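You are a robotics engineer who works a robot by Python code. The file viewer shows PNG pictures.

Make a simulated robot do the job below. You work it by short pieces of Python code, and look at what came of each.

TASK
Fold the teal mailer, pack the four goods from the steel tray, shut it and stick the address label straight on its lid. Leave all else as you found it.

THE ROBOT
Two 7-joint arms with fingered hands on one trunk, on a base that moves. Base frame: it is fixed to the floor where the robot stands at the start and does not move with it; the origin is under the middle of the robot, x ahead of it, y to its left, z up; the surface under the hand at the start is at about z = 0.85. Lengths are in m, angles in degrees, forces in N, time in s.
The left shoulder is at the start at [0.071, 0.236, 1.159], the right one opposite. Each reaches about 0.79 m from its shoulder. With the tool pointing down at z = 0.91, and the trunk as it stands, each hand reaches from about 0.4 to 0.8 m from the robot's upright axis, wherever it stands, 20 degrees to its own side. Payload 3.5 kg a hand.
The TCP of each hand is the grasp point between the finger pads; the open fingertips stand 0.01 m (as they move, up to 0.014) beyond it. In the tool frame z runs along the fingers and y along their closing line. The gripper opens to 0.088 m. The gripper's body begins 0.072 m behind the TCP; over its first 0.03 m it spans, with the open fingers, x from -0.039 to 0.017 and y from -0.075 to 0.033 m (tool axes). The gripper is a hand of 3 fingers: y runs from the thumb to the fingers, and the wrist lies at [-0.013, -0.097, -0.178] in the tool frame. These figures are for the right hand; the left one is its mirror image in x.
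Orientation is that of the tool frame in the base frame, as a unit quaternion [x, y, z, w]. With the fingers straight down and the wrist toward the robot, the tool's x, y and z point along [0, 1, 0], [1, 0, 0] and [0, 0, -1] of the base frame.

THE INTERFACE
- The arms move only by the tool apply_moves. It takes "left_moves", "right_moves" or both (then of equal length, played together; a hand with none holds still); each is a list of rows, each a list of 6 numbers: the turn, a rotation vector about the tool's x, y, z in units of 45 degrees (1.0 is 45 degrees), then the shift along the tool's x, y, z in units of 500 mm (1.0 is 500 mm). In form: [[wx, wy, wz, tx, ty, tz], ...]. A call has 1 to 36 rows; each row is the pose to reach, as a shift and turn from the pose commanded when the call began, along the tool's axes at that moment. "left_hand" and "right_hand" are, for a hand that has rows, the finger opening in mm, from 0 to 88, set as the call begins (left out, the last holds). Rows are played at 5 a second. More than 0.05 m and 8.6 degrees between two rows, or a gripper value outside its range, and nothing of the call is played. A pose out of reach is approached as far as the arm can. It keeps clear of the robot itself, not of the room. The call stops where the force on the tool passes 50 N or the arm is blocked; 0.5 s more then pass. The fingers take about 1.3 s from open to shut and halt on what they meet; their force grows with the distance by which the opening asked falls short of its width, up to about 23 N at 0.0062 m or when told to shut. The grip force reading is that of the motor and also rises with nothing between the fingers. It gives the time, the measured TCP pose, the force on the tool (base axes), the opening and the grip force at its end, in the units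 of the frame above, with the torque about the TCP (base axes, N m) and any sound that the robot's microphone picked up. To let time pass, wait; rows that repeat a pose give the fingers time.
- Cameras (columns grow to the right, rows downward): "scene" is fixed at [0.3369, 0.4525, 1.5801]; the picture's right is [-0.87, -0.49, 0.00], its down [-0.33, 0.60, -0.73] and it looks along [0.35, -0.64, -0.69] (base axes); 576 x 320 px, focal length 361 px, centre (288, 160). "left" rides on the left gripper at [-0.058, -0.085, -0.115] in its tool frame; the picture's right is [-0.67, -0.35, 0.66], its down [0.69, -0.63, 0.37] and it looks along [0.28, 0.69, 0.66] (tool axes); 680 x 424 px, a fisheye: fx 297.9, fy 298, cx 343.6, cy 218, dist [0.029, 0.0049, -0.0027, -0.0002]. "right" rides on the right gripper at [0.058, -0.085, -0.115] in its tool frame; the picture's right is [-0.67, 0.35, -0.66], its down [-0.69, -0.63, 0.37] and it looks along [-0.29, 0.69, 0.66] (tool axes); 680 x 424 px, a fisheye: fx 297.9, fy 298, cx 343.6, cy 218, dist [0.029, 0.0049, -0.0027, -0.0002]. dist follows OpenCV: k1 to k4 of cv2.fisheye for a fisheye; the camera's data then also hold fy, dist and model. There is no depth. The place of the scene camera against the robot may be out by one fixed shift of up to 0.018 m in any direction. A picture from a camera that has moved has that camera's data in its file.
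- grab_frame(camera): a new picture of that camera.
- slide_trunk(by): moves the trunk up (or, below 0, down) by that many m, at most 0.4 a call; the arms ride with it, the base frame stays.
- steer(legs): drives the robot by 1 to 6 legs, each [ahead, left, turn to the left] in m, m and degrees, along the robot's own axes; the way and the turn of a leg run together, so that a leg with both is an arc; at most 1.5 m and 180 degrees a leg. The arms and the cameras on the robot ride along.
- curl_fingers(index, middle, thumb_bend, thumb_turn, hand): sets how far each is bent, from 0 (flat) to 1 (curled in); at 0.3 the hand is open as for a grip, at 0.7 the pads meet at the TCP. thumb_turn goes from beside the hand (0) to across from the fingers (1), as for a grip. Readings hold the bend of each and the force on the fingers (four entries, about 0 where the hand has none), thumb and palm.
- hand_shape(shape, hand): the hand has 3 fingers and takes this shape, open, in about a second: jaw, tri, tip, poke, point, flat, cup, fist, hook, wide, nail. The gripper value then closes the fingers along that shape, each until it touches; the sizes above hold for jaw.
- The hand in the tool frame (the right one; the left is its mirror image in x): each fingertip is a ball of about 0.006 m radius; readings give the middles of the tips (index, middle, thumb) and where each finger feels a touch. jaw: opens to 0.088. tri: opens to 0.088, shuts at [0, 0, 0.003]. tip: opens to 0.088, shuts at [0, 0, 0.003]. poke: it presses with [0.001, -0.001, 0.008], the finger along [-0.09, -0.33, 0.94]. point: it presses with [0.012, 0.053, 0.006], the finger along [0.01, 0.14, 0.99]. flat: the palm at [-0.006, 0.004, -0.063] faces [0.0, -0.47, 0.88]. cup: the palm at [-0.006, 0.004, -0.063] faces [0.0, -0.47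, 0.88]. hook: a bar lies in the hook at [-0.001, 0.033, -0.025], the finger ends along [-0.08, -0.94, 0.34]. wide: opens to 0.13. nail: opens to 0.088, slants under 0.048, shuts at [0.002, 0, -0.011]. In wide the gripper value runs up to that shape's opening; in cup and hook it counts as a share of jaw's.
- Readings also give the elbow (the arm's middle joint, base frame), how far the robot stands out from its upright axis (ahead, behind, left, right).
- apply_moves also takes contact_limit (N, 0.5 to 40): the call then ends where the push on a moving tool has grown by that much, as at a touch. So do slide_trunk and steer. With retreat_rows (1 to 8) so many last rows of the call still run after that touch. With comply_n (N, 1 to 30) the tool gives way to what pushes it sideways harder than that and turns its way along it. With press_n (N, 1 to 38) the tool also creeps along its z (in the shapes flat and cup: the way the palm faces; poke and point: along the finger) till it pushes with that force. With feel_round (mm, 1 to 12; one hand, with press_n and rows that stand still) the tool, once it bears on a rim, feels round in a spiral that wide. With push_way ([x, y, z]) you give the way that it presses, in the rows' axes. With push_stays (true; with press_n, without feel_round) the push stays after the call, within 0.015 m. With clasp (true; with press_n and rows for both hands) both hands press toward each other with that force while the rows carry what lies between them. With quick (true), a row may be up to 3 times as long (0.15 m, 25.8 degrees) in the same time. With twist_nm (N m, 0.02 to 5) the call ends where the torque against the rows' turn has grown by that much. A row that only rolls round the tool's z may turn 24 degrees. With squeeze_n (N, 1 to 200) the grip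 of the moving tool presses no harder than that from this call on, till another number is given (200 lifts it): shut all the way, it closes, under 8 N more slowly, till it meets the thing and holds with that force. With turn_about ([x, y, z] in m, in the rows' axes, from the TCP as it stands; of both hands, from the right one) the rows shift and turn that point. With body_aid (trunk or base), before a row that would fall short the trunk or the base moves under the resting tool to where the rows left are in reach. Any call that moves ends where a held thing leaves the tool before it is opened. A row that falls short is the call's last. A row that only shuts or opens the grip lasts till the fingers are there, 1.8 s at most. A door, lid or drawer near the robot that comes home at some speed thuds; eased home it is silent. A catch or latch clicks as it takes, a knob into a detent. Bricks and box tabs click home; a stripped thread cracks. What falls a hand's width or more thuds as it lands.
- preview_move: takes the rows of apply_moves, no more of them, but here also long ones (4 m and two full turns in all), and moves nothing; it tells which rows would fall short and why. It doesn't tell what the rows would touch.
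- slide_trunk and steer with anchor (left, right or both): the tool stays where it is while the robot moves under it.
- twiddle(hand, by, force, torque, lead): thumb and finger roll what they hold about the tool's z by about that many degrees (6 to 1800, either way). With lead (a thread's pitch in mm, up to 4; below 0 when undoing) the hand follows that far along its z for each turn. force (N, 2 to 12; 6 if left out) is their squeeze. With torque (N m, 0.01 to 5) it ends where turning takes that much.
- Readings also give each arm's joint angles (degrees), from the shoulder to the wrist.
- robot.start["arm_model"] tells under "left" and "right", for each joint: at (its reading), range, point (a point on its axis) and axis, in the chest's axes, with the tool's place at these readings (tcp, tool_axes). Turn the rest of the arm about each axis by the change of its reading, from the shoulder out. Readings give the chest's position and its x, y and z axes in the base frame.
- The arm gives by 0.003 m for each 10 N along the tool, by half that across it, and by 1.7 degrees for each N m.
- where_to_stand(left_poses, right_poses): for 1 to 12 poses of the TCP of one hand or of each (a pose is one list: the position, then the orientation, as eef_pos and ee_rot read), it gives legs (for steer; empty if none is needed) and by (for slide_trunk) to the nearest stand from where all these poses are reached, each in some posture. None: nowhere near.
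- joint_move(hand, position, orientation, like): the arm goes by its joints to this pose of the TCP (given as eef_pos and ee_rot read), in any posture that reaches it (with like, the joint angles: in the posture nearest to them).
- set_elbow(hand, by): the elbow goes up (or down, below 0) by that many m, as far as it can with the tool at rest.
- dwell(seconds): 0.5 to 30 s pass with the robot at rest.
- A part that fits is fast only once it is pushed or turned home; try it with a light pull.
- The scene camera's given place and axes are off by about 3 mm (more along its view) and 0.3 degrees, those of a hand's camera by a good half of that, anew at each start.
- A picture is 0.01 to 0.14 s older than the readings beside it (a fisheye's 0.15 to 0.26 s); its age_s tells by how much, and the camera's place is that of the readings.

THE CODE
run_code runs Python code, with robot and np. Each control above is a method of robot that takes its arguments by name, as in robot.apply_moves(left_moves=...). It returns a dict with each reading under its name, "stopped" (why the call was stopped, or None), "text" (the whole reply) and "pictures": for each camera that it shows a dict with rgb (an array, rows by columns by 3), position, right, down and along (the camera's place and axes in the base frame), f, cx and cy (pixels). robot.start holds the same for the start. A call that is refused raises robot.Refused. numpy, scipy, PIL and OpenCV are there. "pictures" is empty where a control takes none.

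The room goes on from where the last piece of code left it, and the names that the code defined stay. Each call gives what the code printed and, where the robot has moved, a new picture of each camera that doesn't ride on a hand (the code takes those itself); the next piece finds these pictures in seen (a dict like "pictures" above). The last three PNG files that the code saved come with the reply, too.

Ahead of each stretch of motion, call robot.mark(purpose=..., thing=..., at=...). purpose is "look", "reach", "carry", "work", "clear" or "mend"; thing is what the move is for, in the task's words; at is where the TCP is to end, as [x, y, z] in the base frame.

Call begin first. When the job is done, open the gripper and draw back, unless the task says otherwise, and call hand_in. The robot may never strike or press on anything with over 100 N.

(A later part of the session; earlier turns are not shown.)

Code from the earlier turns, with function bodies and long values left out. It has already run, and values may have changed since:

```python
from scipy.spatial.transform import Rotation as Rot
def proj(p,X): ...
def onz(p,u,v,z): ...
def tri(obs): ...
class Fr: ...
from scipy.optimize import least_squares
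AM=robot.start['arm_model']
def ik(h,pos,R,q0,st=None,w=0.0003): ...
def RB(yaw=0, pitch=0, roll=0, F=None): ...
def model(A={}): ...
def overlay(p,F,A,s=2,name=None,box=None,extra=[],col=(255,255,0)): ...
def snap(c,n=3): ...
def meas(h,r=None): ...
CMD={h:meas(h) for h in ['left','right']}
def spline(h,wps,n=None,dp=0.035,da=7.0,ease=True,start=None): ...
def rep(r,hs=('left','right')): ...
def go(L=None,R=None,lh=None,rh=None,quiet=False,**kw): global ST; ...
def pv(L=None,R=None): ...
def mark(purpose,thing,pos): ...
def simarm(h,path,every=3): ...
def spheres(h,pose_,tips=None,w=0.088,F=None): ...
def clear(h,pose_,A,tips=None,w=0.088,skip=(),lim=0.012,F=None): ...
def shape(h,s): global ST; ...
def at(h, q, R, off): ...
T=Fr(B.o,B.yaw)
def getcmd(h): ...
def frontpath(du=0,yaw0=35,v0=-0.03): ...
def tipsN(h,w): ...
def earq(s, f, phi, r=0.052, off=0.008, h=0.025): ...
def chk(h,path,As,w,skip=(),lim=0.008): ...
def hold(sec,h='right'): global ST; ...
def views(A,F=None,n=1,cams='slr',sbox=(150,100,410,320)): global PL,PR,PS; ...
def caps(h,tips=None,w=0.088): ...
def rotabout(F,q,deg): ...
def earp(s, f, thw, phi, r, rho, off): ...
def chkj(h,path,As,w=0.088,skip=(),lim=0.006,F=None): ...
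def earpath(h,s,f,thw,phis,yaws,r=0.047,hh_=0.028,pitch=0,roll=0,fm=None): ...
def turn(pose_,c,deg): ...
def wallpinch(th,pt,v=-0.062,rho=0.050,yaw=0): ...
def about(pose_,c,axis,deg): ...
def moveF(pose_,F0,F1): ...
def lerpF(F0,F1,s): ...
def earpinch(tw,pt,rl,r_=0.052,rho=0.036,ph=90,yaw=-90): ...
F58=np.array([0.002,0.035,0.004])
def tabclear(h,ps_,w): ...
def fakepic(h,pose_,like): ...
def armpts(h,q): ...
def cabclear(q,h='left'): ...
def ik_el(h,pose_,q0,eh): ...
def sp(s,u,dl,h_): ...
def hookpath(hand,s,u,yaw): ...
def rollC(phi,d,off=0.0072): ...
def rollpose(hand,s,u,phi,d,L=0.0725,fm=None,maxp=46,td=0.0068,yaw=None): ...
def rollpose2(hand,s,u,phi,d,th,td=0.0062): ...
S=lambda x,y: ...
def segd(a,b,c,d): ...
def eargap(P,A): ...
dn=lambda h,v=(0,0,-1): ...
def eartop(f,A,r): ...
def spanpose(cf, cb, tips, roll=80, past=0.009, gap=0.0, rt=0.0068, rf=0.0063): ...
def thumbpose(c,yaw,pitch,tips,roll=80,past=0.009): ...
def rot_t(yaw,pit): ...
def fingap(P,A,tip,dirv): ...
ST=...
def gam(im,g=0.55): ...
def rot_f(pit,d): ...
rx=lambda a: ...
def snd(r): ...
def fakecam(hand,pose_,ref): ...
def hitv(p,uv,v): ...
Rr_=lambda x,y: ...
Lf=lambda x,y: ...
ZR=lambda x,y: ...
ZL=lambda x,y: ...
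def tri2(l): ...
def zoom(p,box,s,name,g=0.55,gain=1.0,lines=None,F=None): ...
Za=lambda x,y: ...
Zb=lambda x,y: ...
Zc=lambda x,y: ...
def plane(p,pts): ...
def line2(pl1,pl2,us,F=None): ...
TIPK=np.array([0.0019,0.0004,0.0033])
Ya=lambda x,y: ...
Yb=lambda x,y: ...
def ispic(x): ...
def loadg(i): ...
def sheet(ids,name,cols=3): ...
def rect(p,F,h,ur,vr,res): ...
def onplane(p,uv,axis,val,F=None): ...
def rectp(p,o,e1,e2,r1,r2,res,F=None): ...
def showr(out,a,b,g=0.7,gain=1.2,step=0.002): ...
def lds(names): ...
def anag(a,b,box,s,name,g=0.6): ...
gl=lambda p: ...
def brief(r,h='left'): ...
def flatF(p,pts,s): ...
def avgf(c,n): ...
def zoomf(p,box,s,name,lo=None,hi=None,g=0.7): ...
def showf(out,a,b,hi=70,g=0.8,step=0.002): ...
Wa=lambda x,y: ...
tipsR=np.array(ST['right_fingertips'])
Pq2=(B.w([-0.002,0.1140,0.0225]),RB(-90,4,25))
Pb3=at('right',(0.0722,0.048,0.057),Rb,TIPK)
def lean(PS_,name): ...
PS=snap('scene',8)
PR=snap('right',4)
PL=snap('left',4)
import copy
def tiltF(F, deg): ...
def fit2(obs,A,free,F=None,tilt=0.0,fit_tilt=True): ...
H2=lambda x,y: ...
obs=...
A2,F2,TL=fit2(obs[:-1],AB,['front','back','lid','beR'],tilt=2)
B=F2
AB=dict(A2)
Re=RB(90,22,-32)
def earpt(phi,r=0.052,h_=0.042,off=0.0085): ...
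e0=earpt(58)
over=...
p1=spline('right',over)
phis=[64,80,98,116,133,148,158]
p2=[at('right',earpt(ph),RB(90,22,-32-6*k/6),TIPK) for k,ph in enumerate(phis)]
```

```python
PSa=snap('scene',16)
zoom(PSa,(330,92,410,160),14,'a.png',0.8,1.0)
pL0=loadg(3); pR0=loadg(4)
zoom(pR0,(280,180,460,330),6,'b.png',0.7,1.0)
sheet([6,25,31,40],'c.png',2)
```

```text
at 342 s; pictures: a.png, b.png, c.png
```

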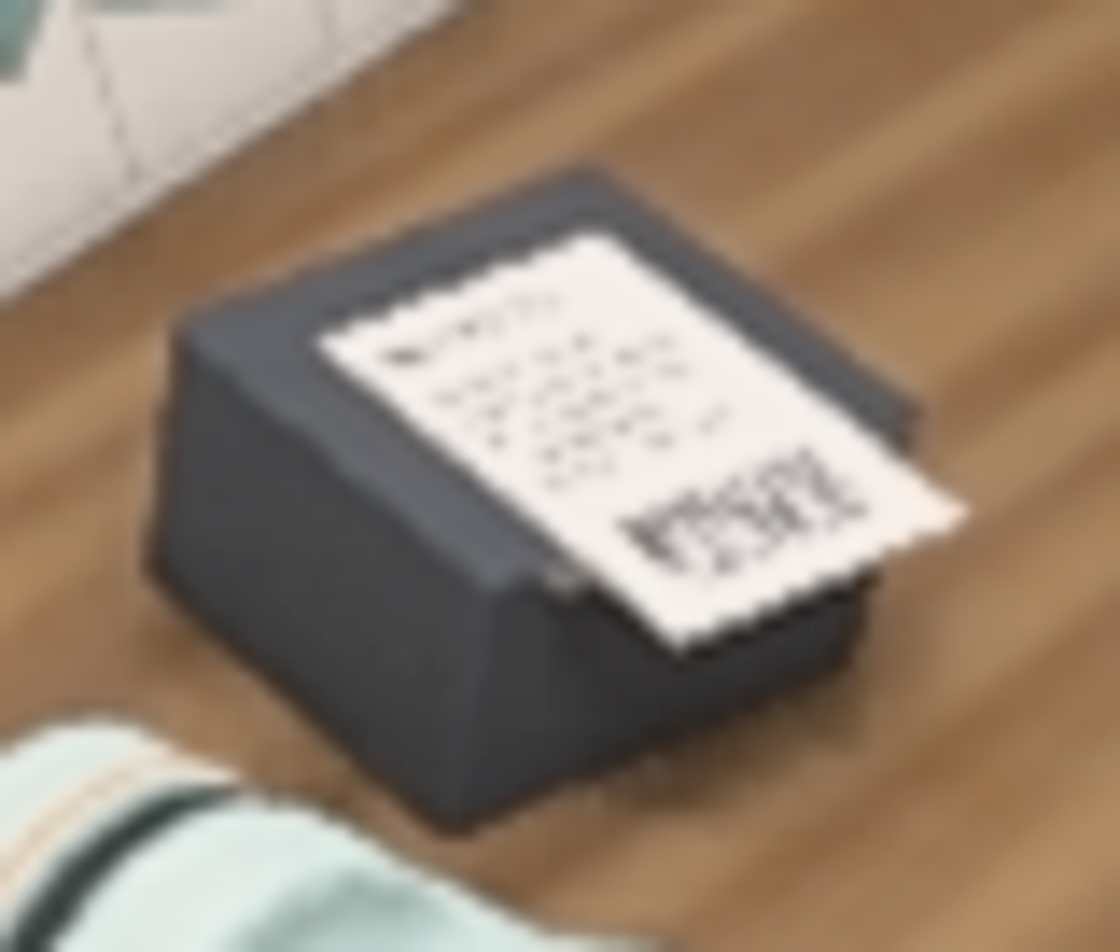

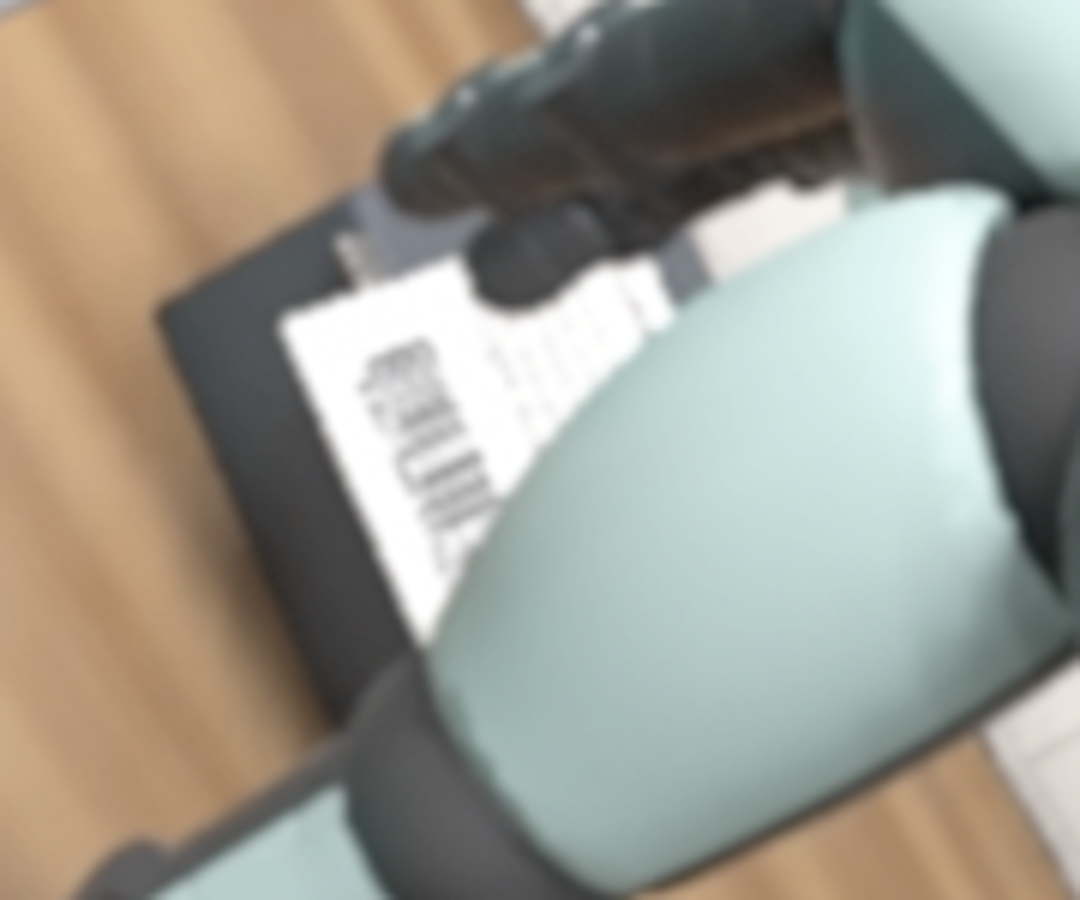

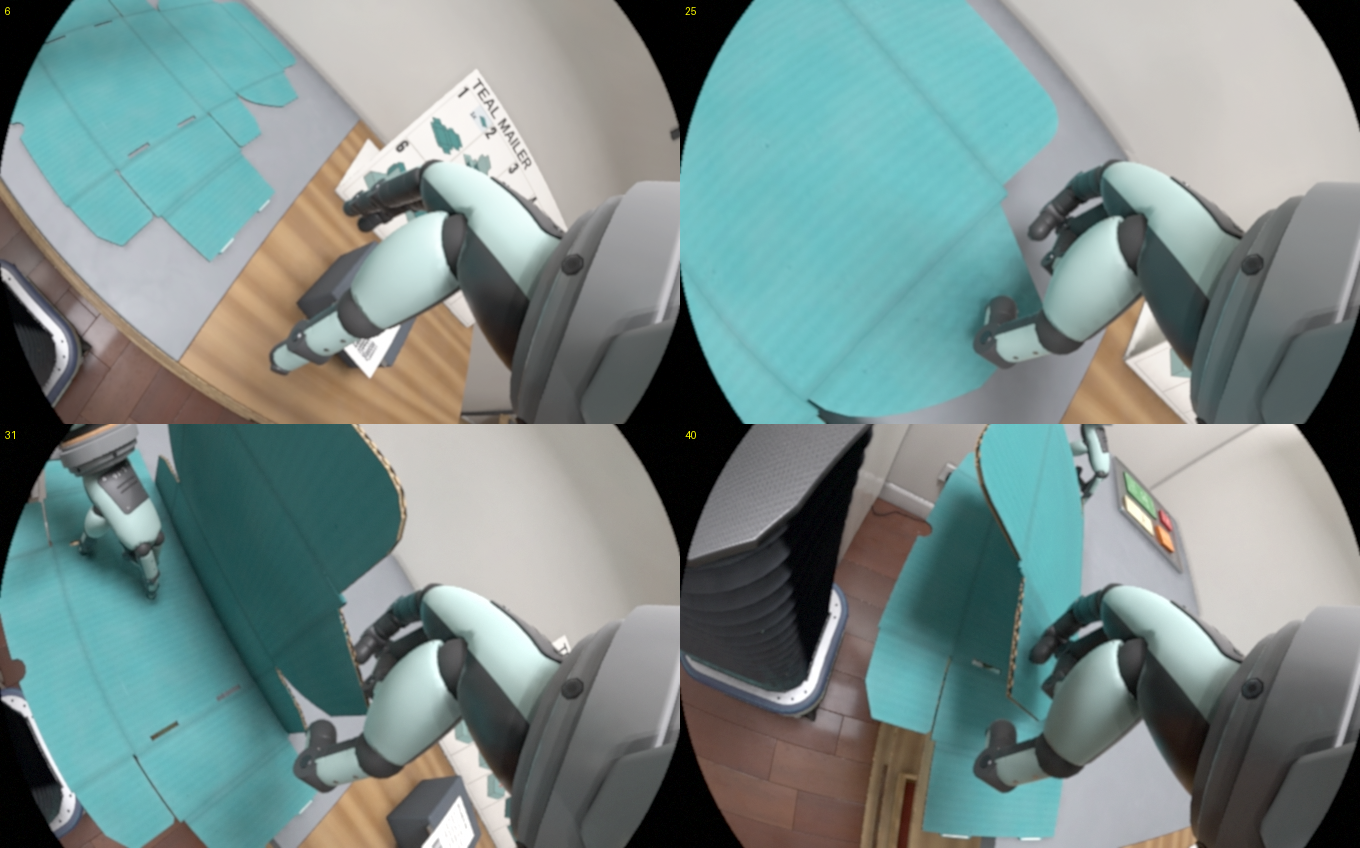

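```python
Sd=lambda x,y:(330+x/14-.5,92+y/14-.5); Rd=lambda x,y:(280+x/6-.5,180+y/6-.5)
p6=loadg(6)
X,e=tri([(PSa,*Sd(680,650)),(pR0,*Rd(280,323))]); print('label near-left',T.l(X).round(4),np.round(e,4)); hl=X[2]
X,e=tri([(PSa,*Sd(970,512)),(p6,372,377)]); print('label near-right',T.l(X).round(4),np.round(e,4))
X,e=tri([(PSa,*Sd(455,838)),(pR0,*Rd(160,315)),(p6,298,304)]); print('foot near-left',T.l(X).round(4),np.round(e,4))
for nm,x in (('lab far-left',(318,342)),('lab far-right',(597,232)),('lab near-left',(680,650)),('lab near-right',(970,512)),('top far-left',(178,328)),('top near-left',(490,590)),('top near-right',(922,410)),('top far-right',(590,165))):
    print(nm,T.l(onz(PSa,*Sd(*x),hl)).round(4))
for nm,x in (('foot far-left',(145,568)),('foot near-left',(455,838)),('foot near-right',(852,660))): print(nm,T.l(onz(PSa,*Sd(*x),0.85)).round(4))
```

```text
label near-left [-0.0939 -0.3814  0.0711] [0.0001 0.0001]
label near-right [-0.114  -0.4481  0.082 ] [0.002 0.002]
foot near-left [-0.0563 -0.371   0.0015] [0.0011 0.0009 0.0017]
lab far-left [ 0.0225 -0.4118  0.0711]
lab far-right [ 0.0045 -0.4889  0.0711]
lab near-left [-0.0939 -0.3815  0.0711]
lab near-right [-0.1099 -0.462   0.0711]
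top far-left [ 0.0471 -0.394   0.0711]
top near-left [-0.0553 -0.3695  0.0711]
top near-right [-0.0832 -0.4848  0.0711]
top far-right [ 0.0212 -0.5093  0.0711]
foot far-left [ 0.0518 -0.3997 -0.002 ]
foot near-left [-0.0544 -0.3758 -0.002 ]
foot near-right [-0.0804 -0.4877 -0.002 ]
at 342 s; pictures: none, as the robot has not moved
```

```python
e0=earpt(50)
over=[at('right',(0.046,0.03,0.068),RB(90,7,-40),TIPK),at('right',(0.026,-0.075,0.092),RB(90,18,-33),TIPK),at('right',(e0[0]-0.010,e0[1]+0.004,0.086),Re,TIPK),at('right',e0+[-0.003,0,0.014],Re,TIPK)]
p1=spline('right',over)
phis=[58,76,96,116,133,148,158]
p2=[at('right',earpt(ph),RB(90,22,-32-6*k/6),TIPK) for k,ph in enumerate(phis)]
for i,x in enumerate(p1):
    c=clear('right',x,AB,tips=tipsR,w=0.0,lim=0.004)
    if c: print(i,B.l(x[0]+x[1]@TIPK).round(3),c)
mark('work','teal mailer back right ear',p2[-1][0])
r=go(R=p1+p2,quiet=True); brief(r,'right'); rep(r)
AB['beR']=158
views(AB,n=2,cams='sr')
```

```text
t 346.7 w 0.0001 ff [0.5, 0.0, 0.0, 0.0, 0.1, 0.1] tips v [-0.0654 -0.0853 -0.0809] F [-0.4  0.5  0.3] | other F [ 2.3 -0.3 31.7] stop None
L tcp [-0.0028  0.1108  0.011 ] err [-0.2 -0.3 -0.1] F [ 2.3 -0.3 31.7] w 0.0097 g 5.0 ff [10.5, 0.4, 0.0, 0.0, 5.9, 17.8] 
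   tips [[-0.0053, 0.1029, 0.0084], [0.0062, 0.1025, 0.014], [-0.0008, 0.1203, 0.0087]] q [56, 46, -57, 108, 69, -53, -7] elb [-0.16  0.49  0.17]
R tcp [ 0.048  -0.0688  0.0456] err [-1.   0.5  0.3] F [-0.4  0.5  0.3] w 0.0001 g 0.0 ff [0.5, 0.0, 0.0, 0.0, 0.1, 0.1] 
   tips [[0.0491, -0.0654, 0.0431], [0.0309, -0.0853, 0.0777], [0.0223, -0.0809, 0.0666]] q [36, 29, -10, 87, 106, -72, -71] elb [-0.33 -0.25  0.08]
t 346.7 | left_touch: [[-0.0063, 0.0066, 0.0067], [0.01, 0.0026, 0.0018], [0.0009, -0.0055, 0.0034]] | right_touch: [[-0.0027, 0.0047, 0.009], -, -] | right joints allow a turn about the tool's z of: [80.0, -300.0]
at 347 s; pictures: scene, a.png, b.png
```

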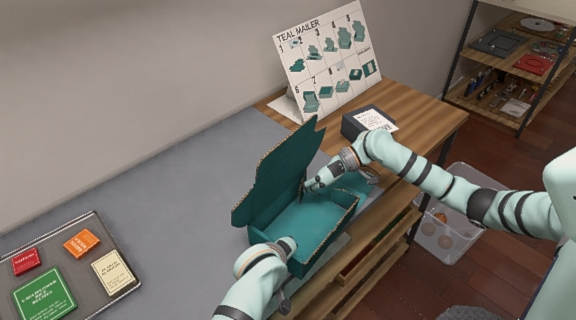

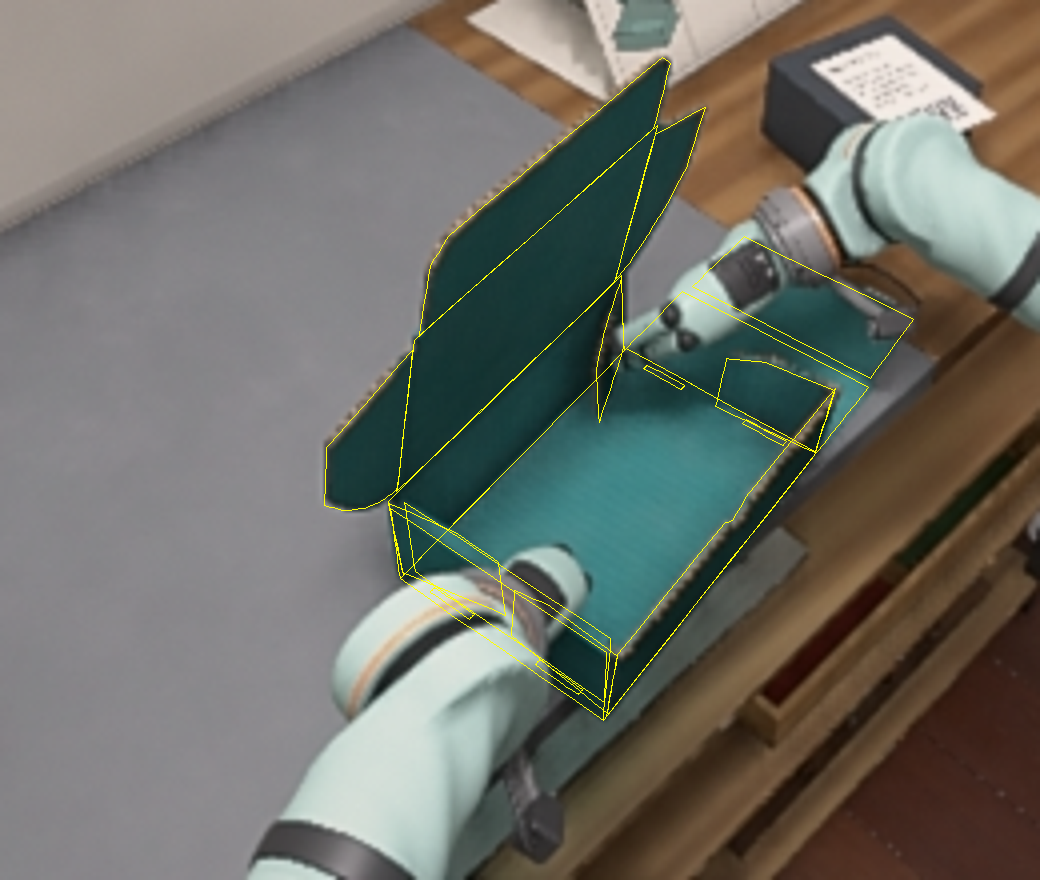

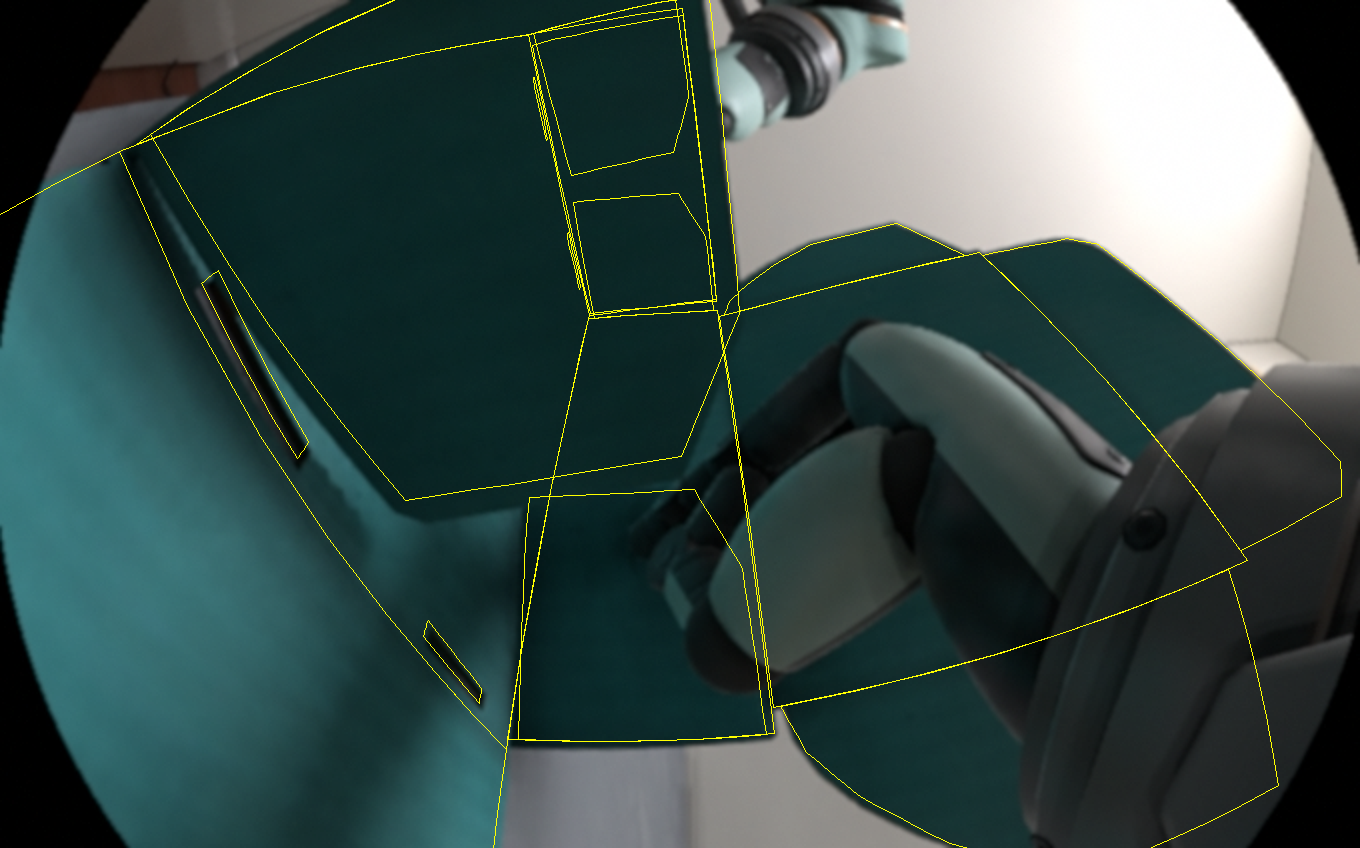

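```python
getcmd('left'); pmL,RmL=meas('left')
B0=B; B1=Fr(T.w([-0.127,-0.045,0]),T.yaw-12)
Lrest=(B.w([-0.0028,0.1118,0.0158]),RB(-90,4,25)); print(Rot.from_matrix(Lrest[1].T@RmL).as_rotvec()*57.3, Rot.from_matrix(Pq2[1].T@Lrest[1]).as_rotvec()*57.3)
CMD['left']=(CMD['left'][0],Pq2[1])
F58R=F58*[-1,1,1]
def atF(F,q,R_,off): return (F.w(q)-R_@np.array(off,float),R_)
hov=atF(B1,(-0.052,-0.302,-0.010),RB(88,42,F=B1),F58R)
ex=[at('right',(0.034,-0.076,0.066),RB(90,22,-36),TIPK),at('right',(0.005,-0.10,0.10),RB(88,22,-28),TIPK),
    atF(B1,(-0.03,-0.22,0.105),RB(92,26,-12,F=B1),TIPK),atF(B1,(-0.055,-0.32,0.045),RB(89,36,-2,F=B1),TIPK),hov]
pR=spline('right',ex); n=len(pR); print(n)
ss=np.clip((np.arange(1,n+1)-4)/(n-7),0,1); ss=3*ss**2-2*ss**3
Fs=[lerpF(B0,B1,s_) for s_ in ss]
pL=[moveF(Lrest,B0,F_) for F_ in Fs]
pL[0]=((CMD['left'][0]+Lrest[0])/2,Lrest[1])
qL=np.array(ST['left_joint angles'],float); qR=np.array(ST['right_joint angles'],float)
def dispclear(h,ps_,w=0.06,tips=None):
    best=(9,'')
    Fd=Fr(T.w([-0.0544,-0.3758,0]),T.yaw-13.5)
    for nm,c,r_ in spheres(h,ps_,tips,w):
        x=Fd.l(B.w(c))
        for lo,hi in (((0,-0.118,0),(0.11,0.003,0.072)),((-0.04,-0.10,0.069),(0.08,-0.012,0.083))):
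            d=np.linalg.norm(np.maximum(np.maximum(np.array(lo)-x,x-np.array(hi)),0))-r_; best=min(best,(round(d,3),nm))
    return best
for i in range(n):
    qL=ik('left',*pL[i],qL,ST)[0]; qR,e,a_=ik('right',*pR[i],qR,ST)
    print(i,round(ss[i],2),clear('right',pR[i],dict(AB,beR=[140,120,90][min(i,2)]),tips=tipsR,w=0,lim=0.008,F=Fs[i]),tabclear('right',pR[i],0.0),dispclear('right',pR[i],0),cabclear(qL),qR.round(0),round(e,1))
print(tabclear('right',hov,0.088),clear('right',hov,AB,w=0.088,lim=0.02,F=B1),qL.round(0))
pv(L=pL,R=pR);
```

```text
left cmd-meas [  0.9   2.  -13. ]
[-0.99529155 -0.74628067  1.23757471] [ 0.76912466  0.12726008 -1.64939317]
15
0 0.0 {'beR/f0b': 3, 'beR/f0tip': -2} (np.float64(0.054), 'thtip') (np.float64(0.081), 'wrist') 127 [ 37.  32. -10.  89. 108. -73. -67.] 0.0
1 0.0 {} (np.float64(0.073), 'thtip') (np.float64(0.091), 'wrist') 132 [ 37.  35. -11.  92. 111. -76. -61.] 0.0
2 0.0 {} (np.float64(0.093), 'thtip') (np.float64(0.103), 'wrist') 132 [ 38.  40. -11.  94. 116. -79. -54.] 0.0
3 0.0 {} (np.float64(0.096), 'thtip') (np.float64(0.106), 'wrist') 132 [ 36.  44.  -9.  97. 119. -80. -51.] 0.0
4 0.04 {} (np.float64(0.098), 'thtip') (np.float64(0.112), 'wrist') 134 [ 31.  47.  -7. 101. 122. -80. -47.] 0.0
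5 0.16 {} (np.float64(0.099), 'thtip') (np.float64(0.122), 'wrist') 138 [ 26.  51.  -3. 104. 126. -80. -45.] 0.0
6 0.32 {} (np.float64(0.099), 'thtip') (np.float64(0.129), 'flange') 143 [ 21.  54.   1. 106. 130. -80. -43.] 0.0
7 0.5 {} (np.float64(0.1), 'thtip') (np.float64(0.135), 'flange') 146 [ 16.  57.   5. 106. 134. -81. -42.] 0.0
8 0.68 {} (np.float64(0.095), 'thtip') (np.float64(0.131), 'flange') 147 [ 11.  58.   9. 103. 142. -86. -46.] 0.0
9 0.84 {} (np.float64(0.084), 'thtip') (np.float64(0.121), 'flange') 148 [  8.  57.  11.  97. 150. -92. -50.] 0.0
10 0.96 {} (np.float64(0.071), 'f1tip') (np.float64(0.113), 'flange') 148 [  6.  57.  11.  90. 156. -98. -53.] 0.0
11 1.0 {} (np.float64(0.057), 'f1tip') (np.float64(0.107), 'flange') 149 [   7.   55.    9.   85.  159. -102.  -55.] 0.0
12 1.0 {} (np.float64(0.045), 'f1tip') (np.float64(0.107), 'flange') 149 [   8.   53.    8.   80.  160. -105.  -57.] 0.0
13 1.0 {} (np.float64(0.041), 'f1tip') (np.float64(0.109), 'flange') 149 [   9.   50.    7.   74.  162. -108.  -60.] 0.0
14 1.0 {} (np.float64(0.037), 'flange') (np.float64(0.114), 'flange') 149 [  11.   47.    6.   68.  162. -112.  -62.] 0.0
(np.float64(0.033), 'f1tip') {} [ 61.  42. -55.  89. 103. -56. -51.]
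preview: every row is in reach
left fingertips at the last pose, as now bent (base frame): [[0.603, 0.078, 0.865], [0.614, 0.072, 0.871], [0.615, 0.092, 0.866]]
right fingertips at the last pose, as now bent (base frame): [[0.353, -0.279, 0.82], [0.345, -0.311, 0.848], [0.335, -0.302, 0.845]]
at 347 s; pictures: scene
```

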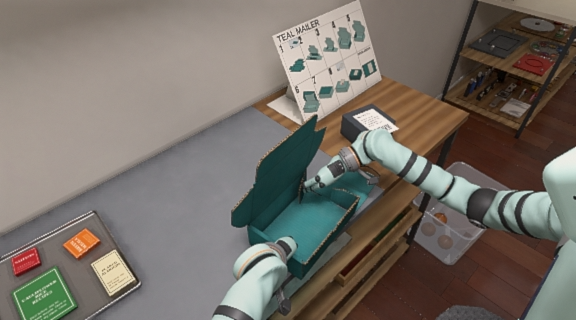

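```python
X,e=tri([(PS,*S(972,830)),(PL,880/2,243/2)]); print('tray corner',T.l(X).round(3),np.round(e,3))
X,e=tri([(PS,*S(935,790)),(PL,880/2,243/2)]); print('tray corner?',T.l(X).round(3),np.round(e,3))
X,e=tri([(PS,*S(872,1055)),(PL,1048/2,298/2)]); print('wood box corner',T.l(X).round(3),np.round(e,3))
print(AM['right']['range'])
Bs=B; B=B1
hp=hookpath('right',-1,-0.046,88)
rp=[rollpose('right',-1,u_,ph,0.049)[0] for ph,u_ in [(2,-0.042),(34,-0.04),(65,-0.038),(94,-0.036)]]
q=qR.copy()
for x in hp+rp+[(B.w([-0.002,-0.114,0.02]),RB(90,4,-25))]:
    q,e,a_=ik('right',*x,q,ST); print(B.l(x[0]+x[1]@F58R).round(3),q.round(0),round(e,1),tabclear('right',x,0.058),dispclear('right',x))
B=Bs
```

```text
tray corner [-0.132 -0.279 -0.275] [0.003 0.003]
tray corner? [-0.119 -0.277 -0.267] [0.012 0.012]
wood box corner [-0.167 -0.174 -0.371] [0.014 0.014]
[[-66.0, 170.0], [-23.0, 147.0], [-147.0, 147.0], [2.0, 144.0], [-164.0, 164.0], [-164.0, 164.0], [-172.0, 172.0]]
[-0.046 -0.261 -0.022] [  12.   43.    4.   71.  156. -105.  -63.] 0.0 (np.float64(0.019), 'wrist') (np.float64(0.102), 'wrist')
[-0.046 -0.255 -0.017] [  12.   43.    4.   72.  156. -105.  -63.] 0.0 (np.float64(0.019), 'flange') (np.float64(0.099), 'wrist')
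[-0.046 -0.252 -0.002] [  12.   43.    5.   73.  159. -105.  -62.] 0.0 (np.float64(0.019), 'f1tip') (np.float64(0.098), 'wrist')
[-0.046 -0.244  0.018] [  11.   42.    6.   75.  162. -105.  -61.] 0.0 (np.float64(0.02), 'wrist') (np.float64(0.095), 'wrist')
[-0.046 -0.232  0.037] [  11.   42.    6.   79.  162. -102.  -60.] 0.0 (np.float64(0.024), 'wrist') (np.float64(0.088), 'wrist')
[-0.046 -0.218  0.061] [ 11.  42.   7.  84. 160. -98. -57.] 0.0 (np.float64(0.033), 'thtip') (np.float64(0.082), 'wrist')
[-0.046 -0.199  0.084] [ 11.  42.   7.  90. 157. -93. -54.] 0.0 (np.float64(0.041), 'thtip') (np.float64(0.079), 'wrist')
[-0.046 -0.169  0.103] [ 13.  41.   5.  95. 152. -87. -52.] 0.0 (np.float64(0.052), 'thtip') (np.float64(0.081), 'wrist')
[-0.042 -0.121  0.125] [ 19.  43.   0. 101. 142. -81. -44.] 0.0 (np.float64(0.073), 'thtip') (np.float64(0.087), 'wrist')
[-0.04  -0.092  0.12 ] [ 21.  40.  -3. 101. 138. -78. -43.] 0.0 (np.float64(0.067), 'thtip') (np.float64(0.083), 'wrist')
[-0.038 -0.07   0.102] [ 23.  38.  -6. 100. 132. -77. -43.] 0.0 (np.float64(0.05), 'thtip') (np.float64(0.08), 'wrist')
[-0.036 -0.06   0.077] [ 27.  42. -12. 102. 122. -76. -34.] 0.0 (np.float64(0.038), 'thtip') (np.float64(0.094), 'wrist')
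[ 0.002 -0.079  0.02 ] [ 27.  40. -16. 113.  81. -79. -26.] 0.0 (np.float64(0.012), 'thtip') (np.float64(0.152), 'wrist')
at 347 s; pictures: none, as the robot has not moved
```

```python
mark('reach','teal mailer right side wall',hov[0])
r=go(L=pL,R=pR,lh=0,squeeze_n=16,quiet=True); brief(r)
B=B1; rep(r); AB['beR']=90
if not r['stopped']: r=shape('right','jaw'); snd(r)
views(AB,n=3)
```

```text
t 350.9 w 0.0066 ff [8.3, 4.9, 0.1, 0.1, 13.7, 1.8] tips v [0.1002 0.0962 0.1153] F [-0.5  0.7  0. ] | other F [ 0.4 -0.7 -0.4] stop None
L tcp [-0.0031  0.112   0.0159] err [-0.3  0.2  0.1] F [-0.7  0.5  0. ] w 0.0066 g 16.0 ff [8.3, 4.9, 0.1, 0.1, 13.7, 1.8] 
   tips [[-0.0054, 0.104, 0.012], [0.0067, 0.1041, 0.0177], [-0.0026, 0.121, 0.0139]] q [62, 45, -57, 92, 103, -53, -49] elb [-0.3   0.39  0.19]
R tcp [-0.0549 -0.3342 -0.0319] err [ 0.1 -3.6 -1.5] F [ 0.6 -0.6 -0.4] w 0.0001 g 0.0 ff [0.0, 0.1, 0.0, 0.1, 0.0, 0.0] 
   tips [[-0.0565, -0.3324, -0.0331], [-0.0472, -0.3628, -0.0051], [-0.0612, -0.3596, -0.0082]] q [9, 47, 8, 70, 162, -112, -61] elb [-0.33 -0.48  0.09]
t 350.9 | left_touch: [[-0.0033, 0.0042, 0.0025], [0.0105, 0.0054, 0.0024], [-0.0001, -0.0051, 0.0022]] | left joints allow a turn about the tool's z of: [270.0, -130.0] | right joints allow a turn about the tool's z of: [90.0, -10.0]
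jaw [[0.0047, 0.046, 0.0029], [-0.0089, 0.0459, 0.0038], [-0.0007, -0.0469, 0.0026]] [0.33, 0.33, 0.35, 0.98] 0.0801
at 352 s; pictures: scene, a.png, b.png, c.png
```

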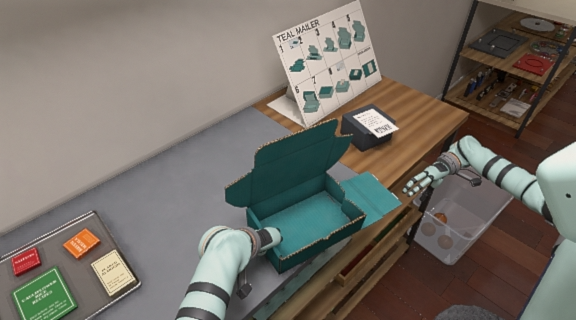

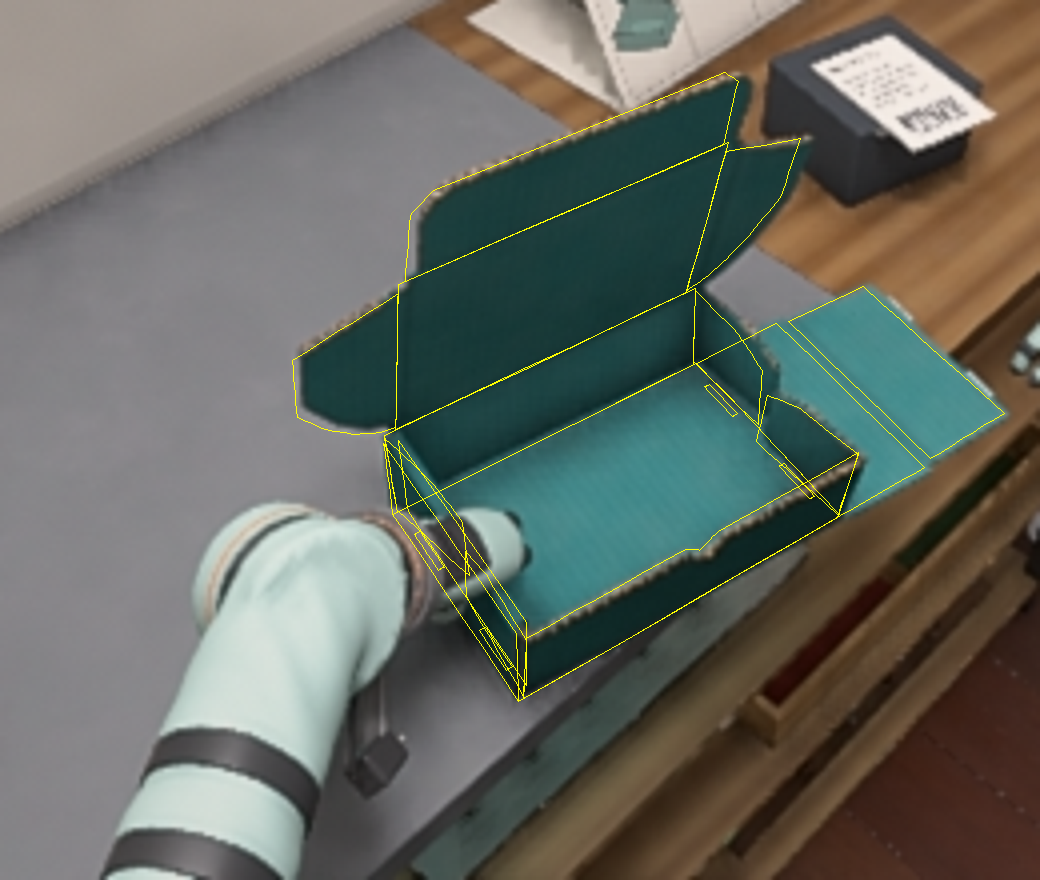

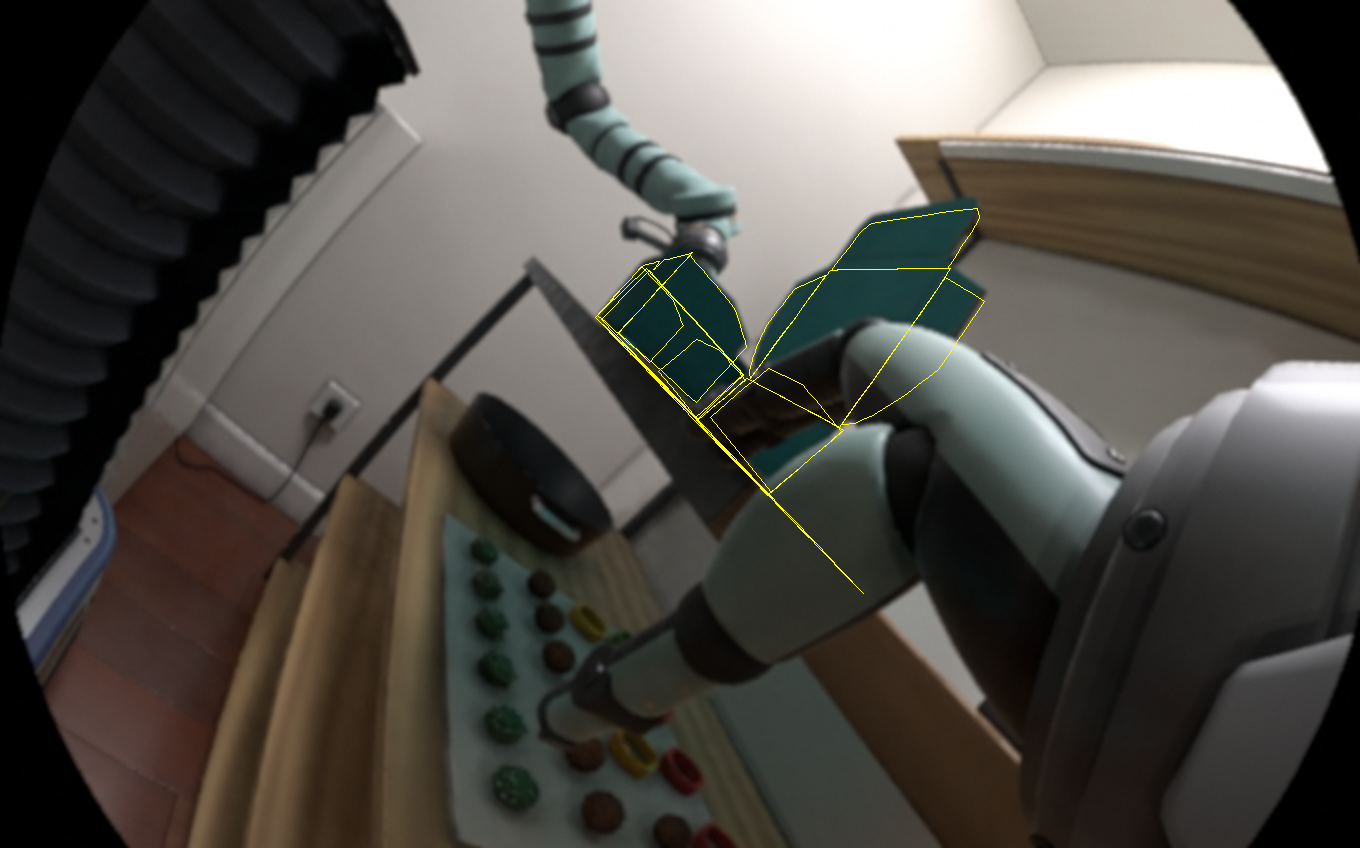

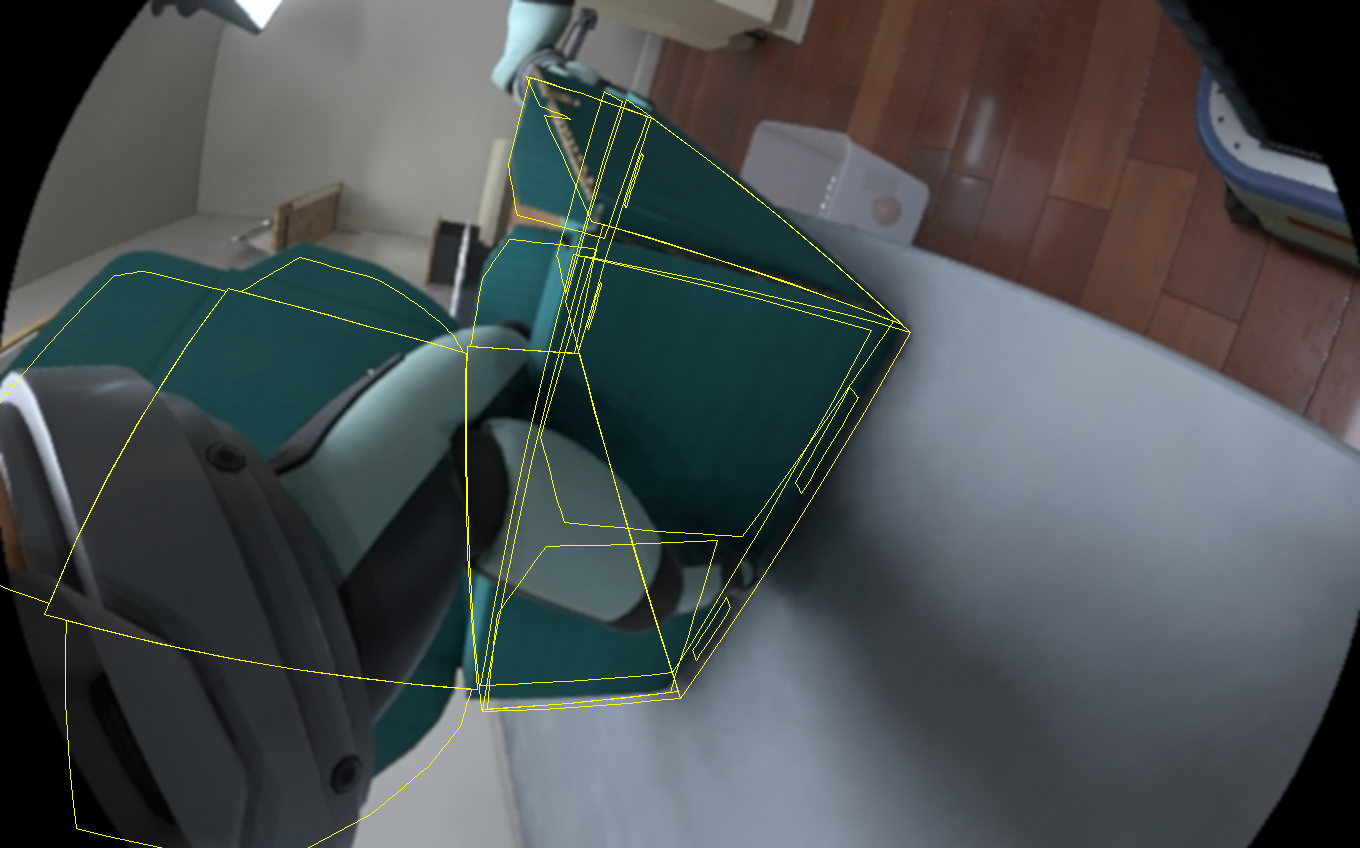

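```python
PS=snap('scene',10); PL=snap('left',6)
zoom(PS,(210,110,410,290),6,'a.png',0.7,1.1)
zoom(PL,(190,20,490,380),3.2,'c.png',0.7,1.3)
showf(*rectp(PS,(0,0,0.0),(0,-1,0),(1,0,0),(0.09,0.29),(-0.10,0.10),0.0002),hi=200,step=0.01).save('b.png')
```

```text
at 352 s; pictures: a.png, c.png, b.png
```

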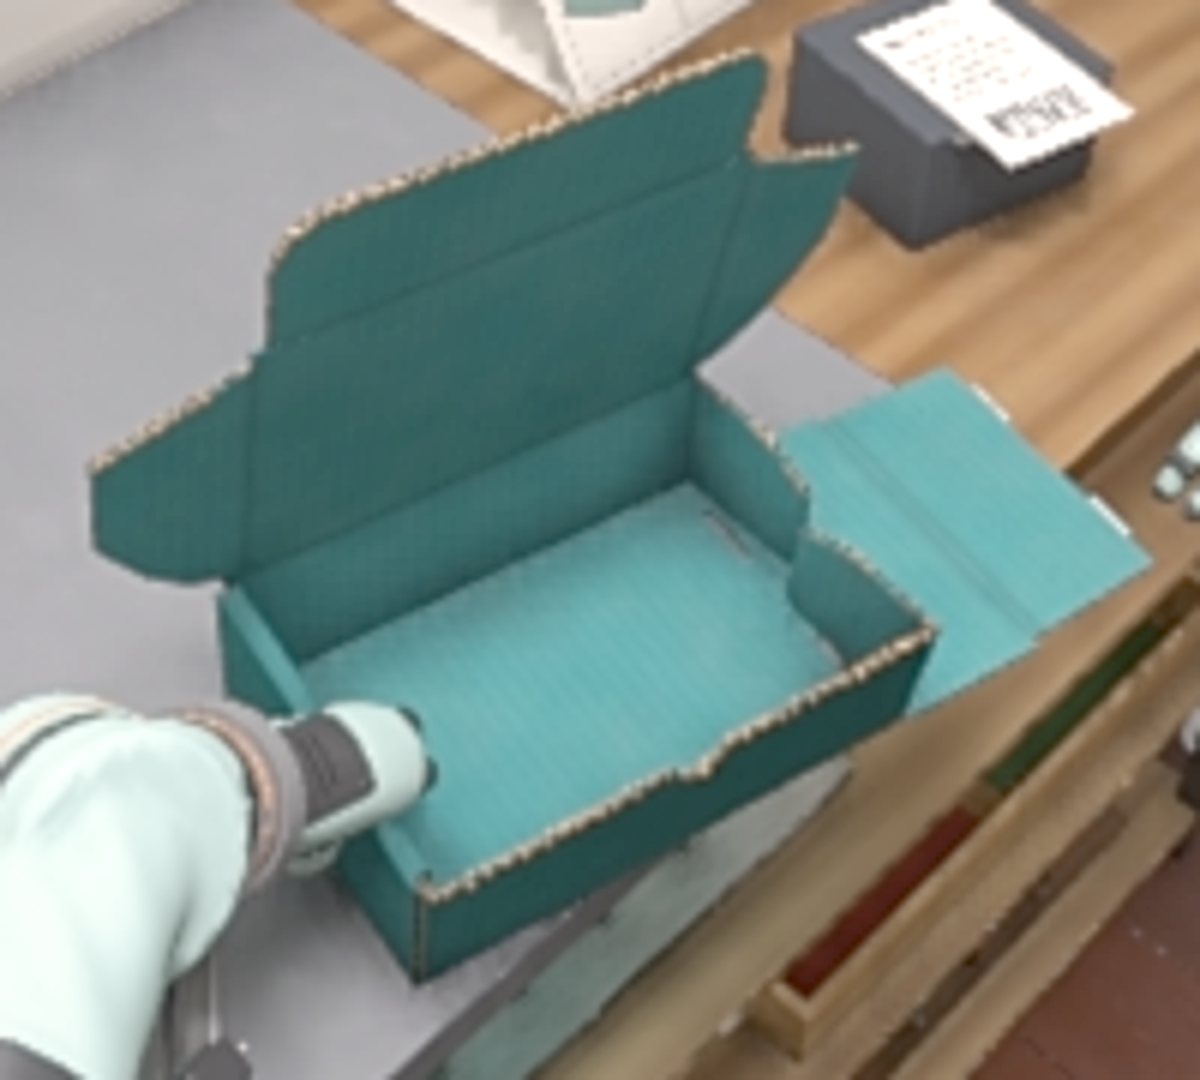

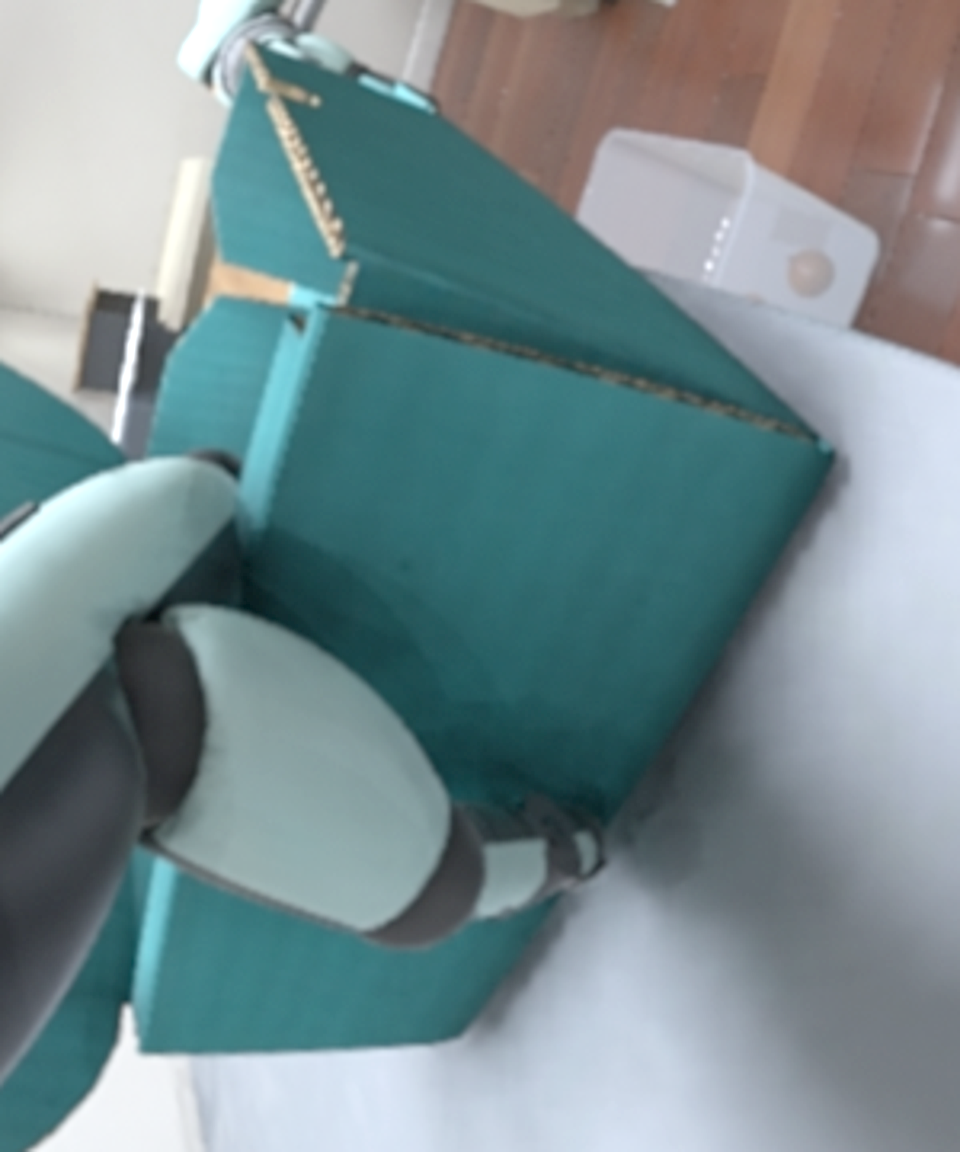

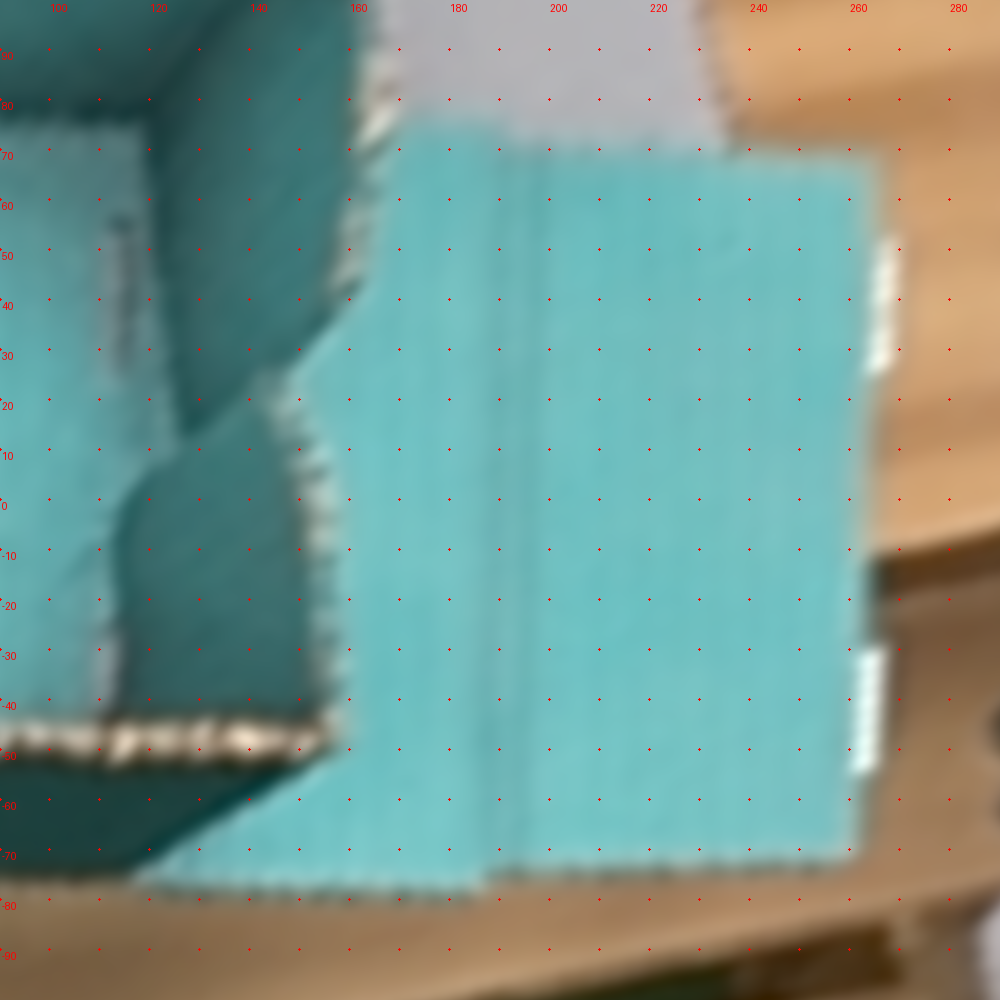

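```python
Bs=B; B=Fr(B.w([-0.0005,-0.003,0]),B.yaw-0.6); AB.update(beR=83.5,feR=97)
Lhold=(CMD['left'][0]+np.array([0,0,-0.0115]),CMD['left'][1])
hp=hookpath('right',-1,-0.046,87)
pre=at('right',(-0.047,-0.279,-0.021),RB(87,42),F58R)
pR=spline('right',[pre],n=2,ease=False)+hp[:1]+hp[:5]
pL=spline('left',[Lhold],n=3,ease=False); pL+=[Lhold]*(len(pR)-3)
print([tabclear('right',x,0.058) for x in pR])
mark('work','teal mailer right side wall',hp[4][0])
r=go(L=pL,R=pR,rh=58,quiet=True); brief(r,'right'); rep(r)
AB.update(sR=26)
views(AB,n=2,cams='sr')
```

```text
[(np.float64(0.033), 'f1b'), (np.float64(0.03), 'f1b'), (np.float64(0.025), 'f1b'), (np.float64(0.025), 'f1b'), (np.float64(0.024), 'f1b'), (np.float64(0.023), 'f1tip'), (np.float64(0.028), 'f1tip'), (np.float64(0.032), 'wrist')]
t 354.9 w 0.0572 ff [0.1, 1.1, 0.0, 0.0, 0.1, 0.0] tips v [-0.2361 -0.2356 -0.2803] F [-0.  -1.4 -0.3] | other F [ 1.3  2.1 18.3] stop None
L tcp [-0.0033  0.1145  0.0112] err [ 0.2 -0.3  6.9] F [ 1.3  2.1 18.3] w 0.0078 g 16.2 ff [15.2, 3.7, 0.0, 0.0, 15.7, 7.7] 
   tips [[-0.0063, 0.107, 0.0082], [0.0055, 0.1067, 0.0138], [-0.0013, 0.1236, 0.0089]] q [62, 44, -57, 90, 104, -53, -51] elb [-0.3   0.39  0.19]
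R tcp [-0.049  -0.2597  0.0093] err [-0.1 -2.9 -2.9] F [-0.  -1.4 -0.3] w 0.0572 g 0.1 ff [0.1, 1.1, 0.0, 0.0, 0.1, 0.0] 
   tips [[-0.0525, -0.2361, 0.0351], [-0.0391, -0.2356, 0.0355], [-0.0498, -0.2803, -0.0203]] q [9, 41, 9, 82, 160, -101, -59] elb [-0.33 -0.46  0.07]
t 354.9 | left_touch: [[-0.0057, 0.0063, 0.0041], [0.0086, 0.0051, 0.0019], [0.0014, -0.0055, 0.002]] | right_touch: [-, [-0.0085, 0.0543, -0.0222], -] | left joints allow a turn about the tool's z of: [270.0, -120.0] | right joints allow a turn about the tool's z of: [80.0, -20.0]
at 355 s; pictures: scene, a.png, b.png
```

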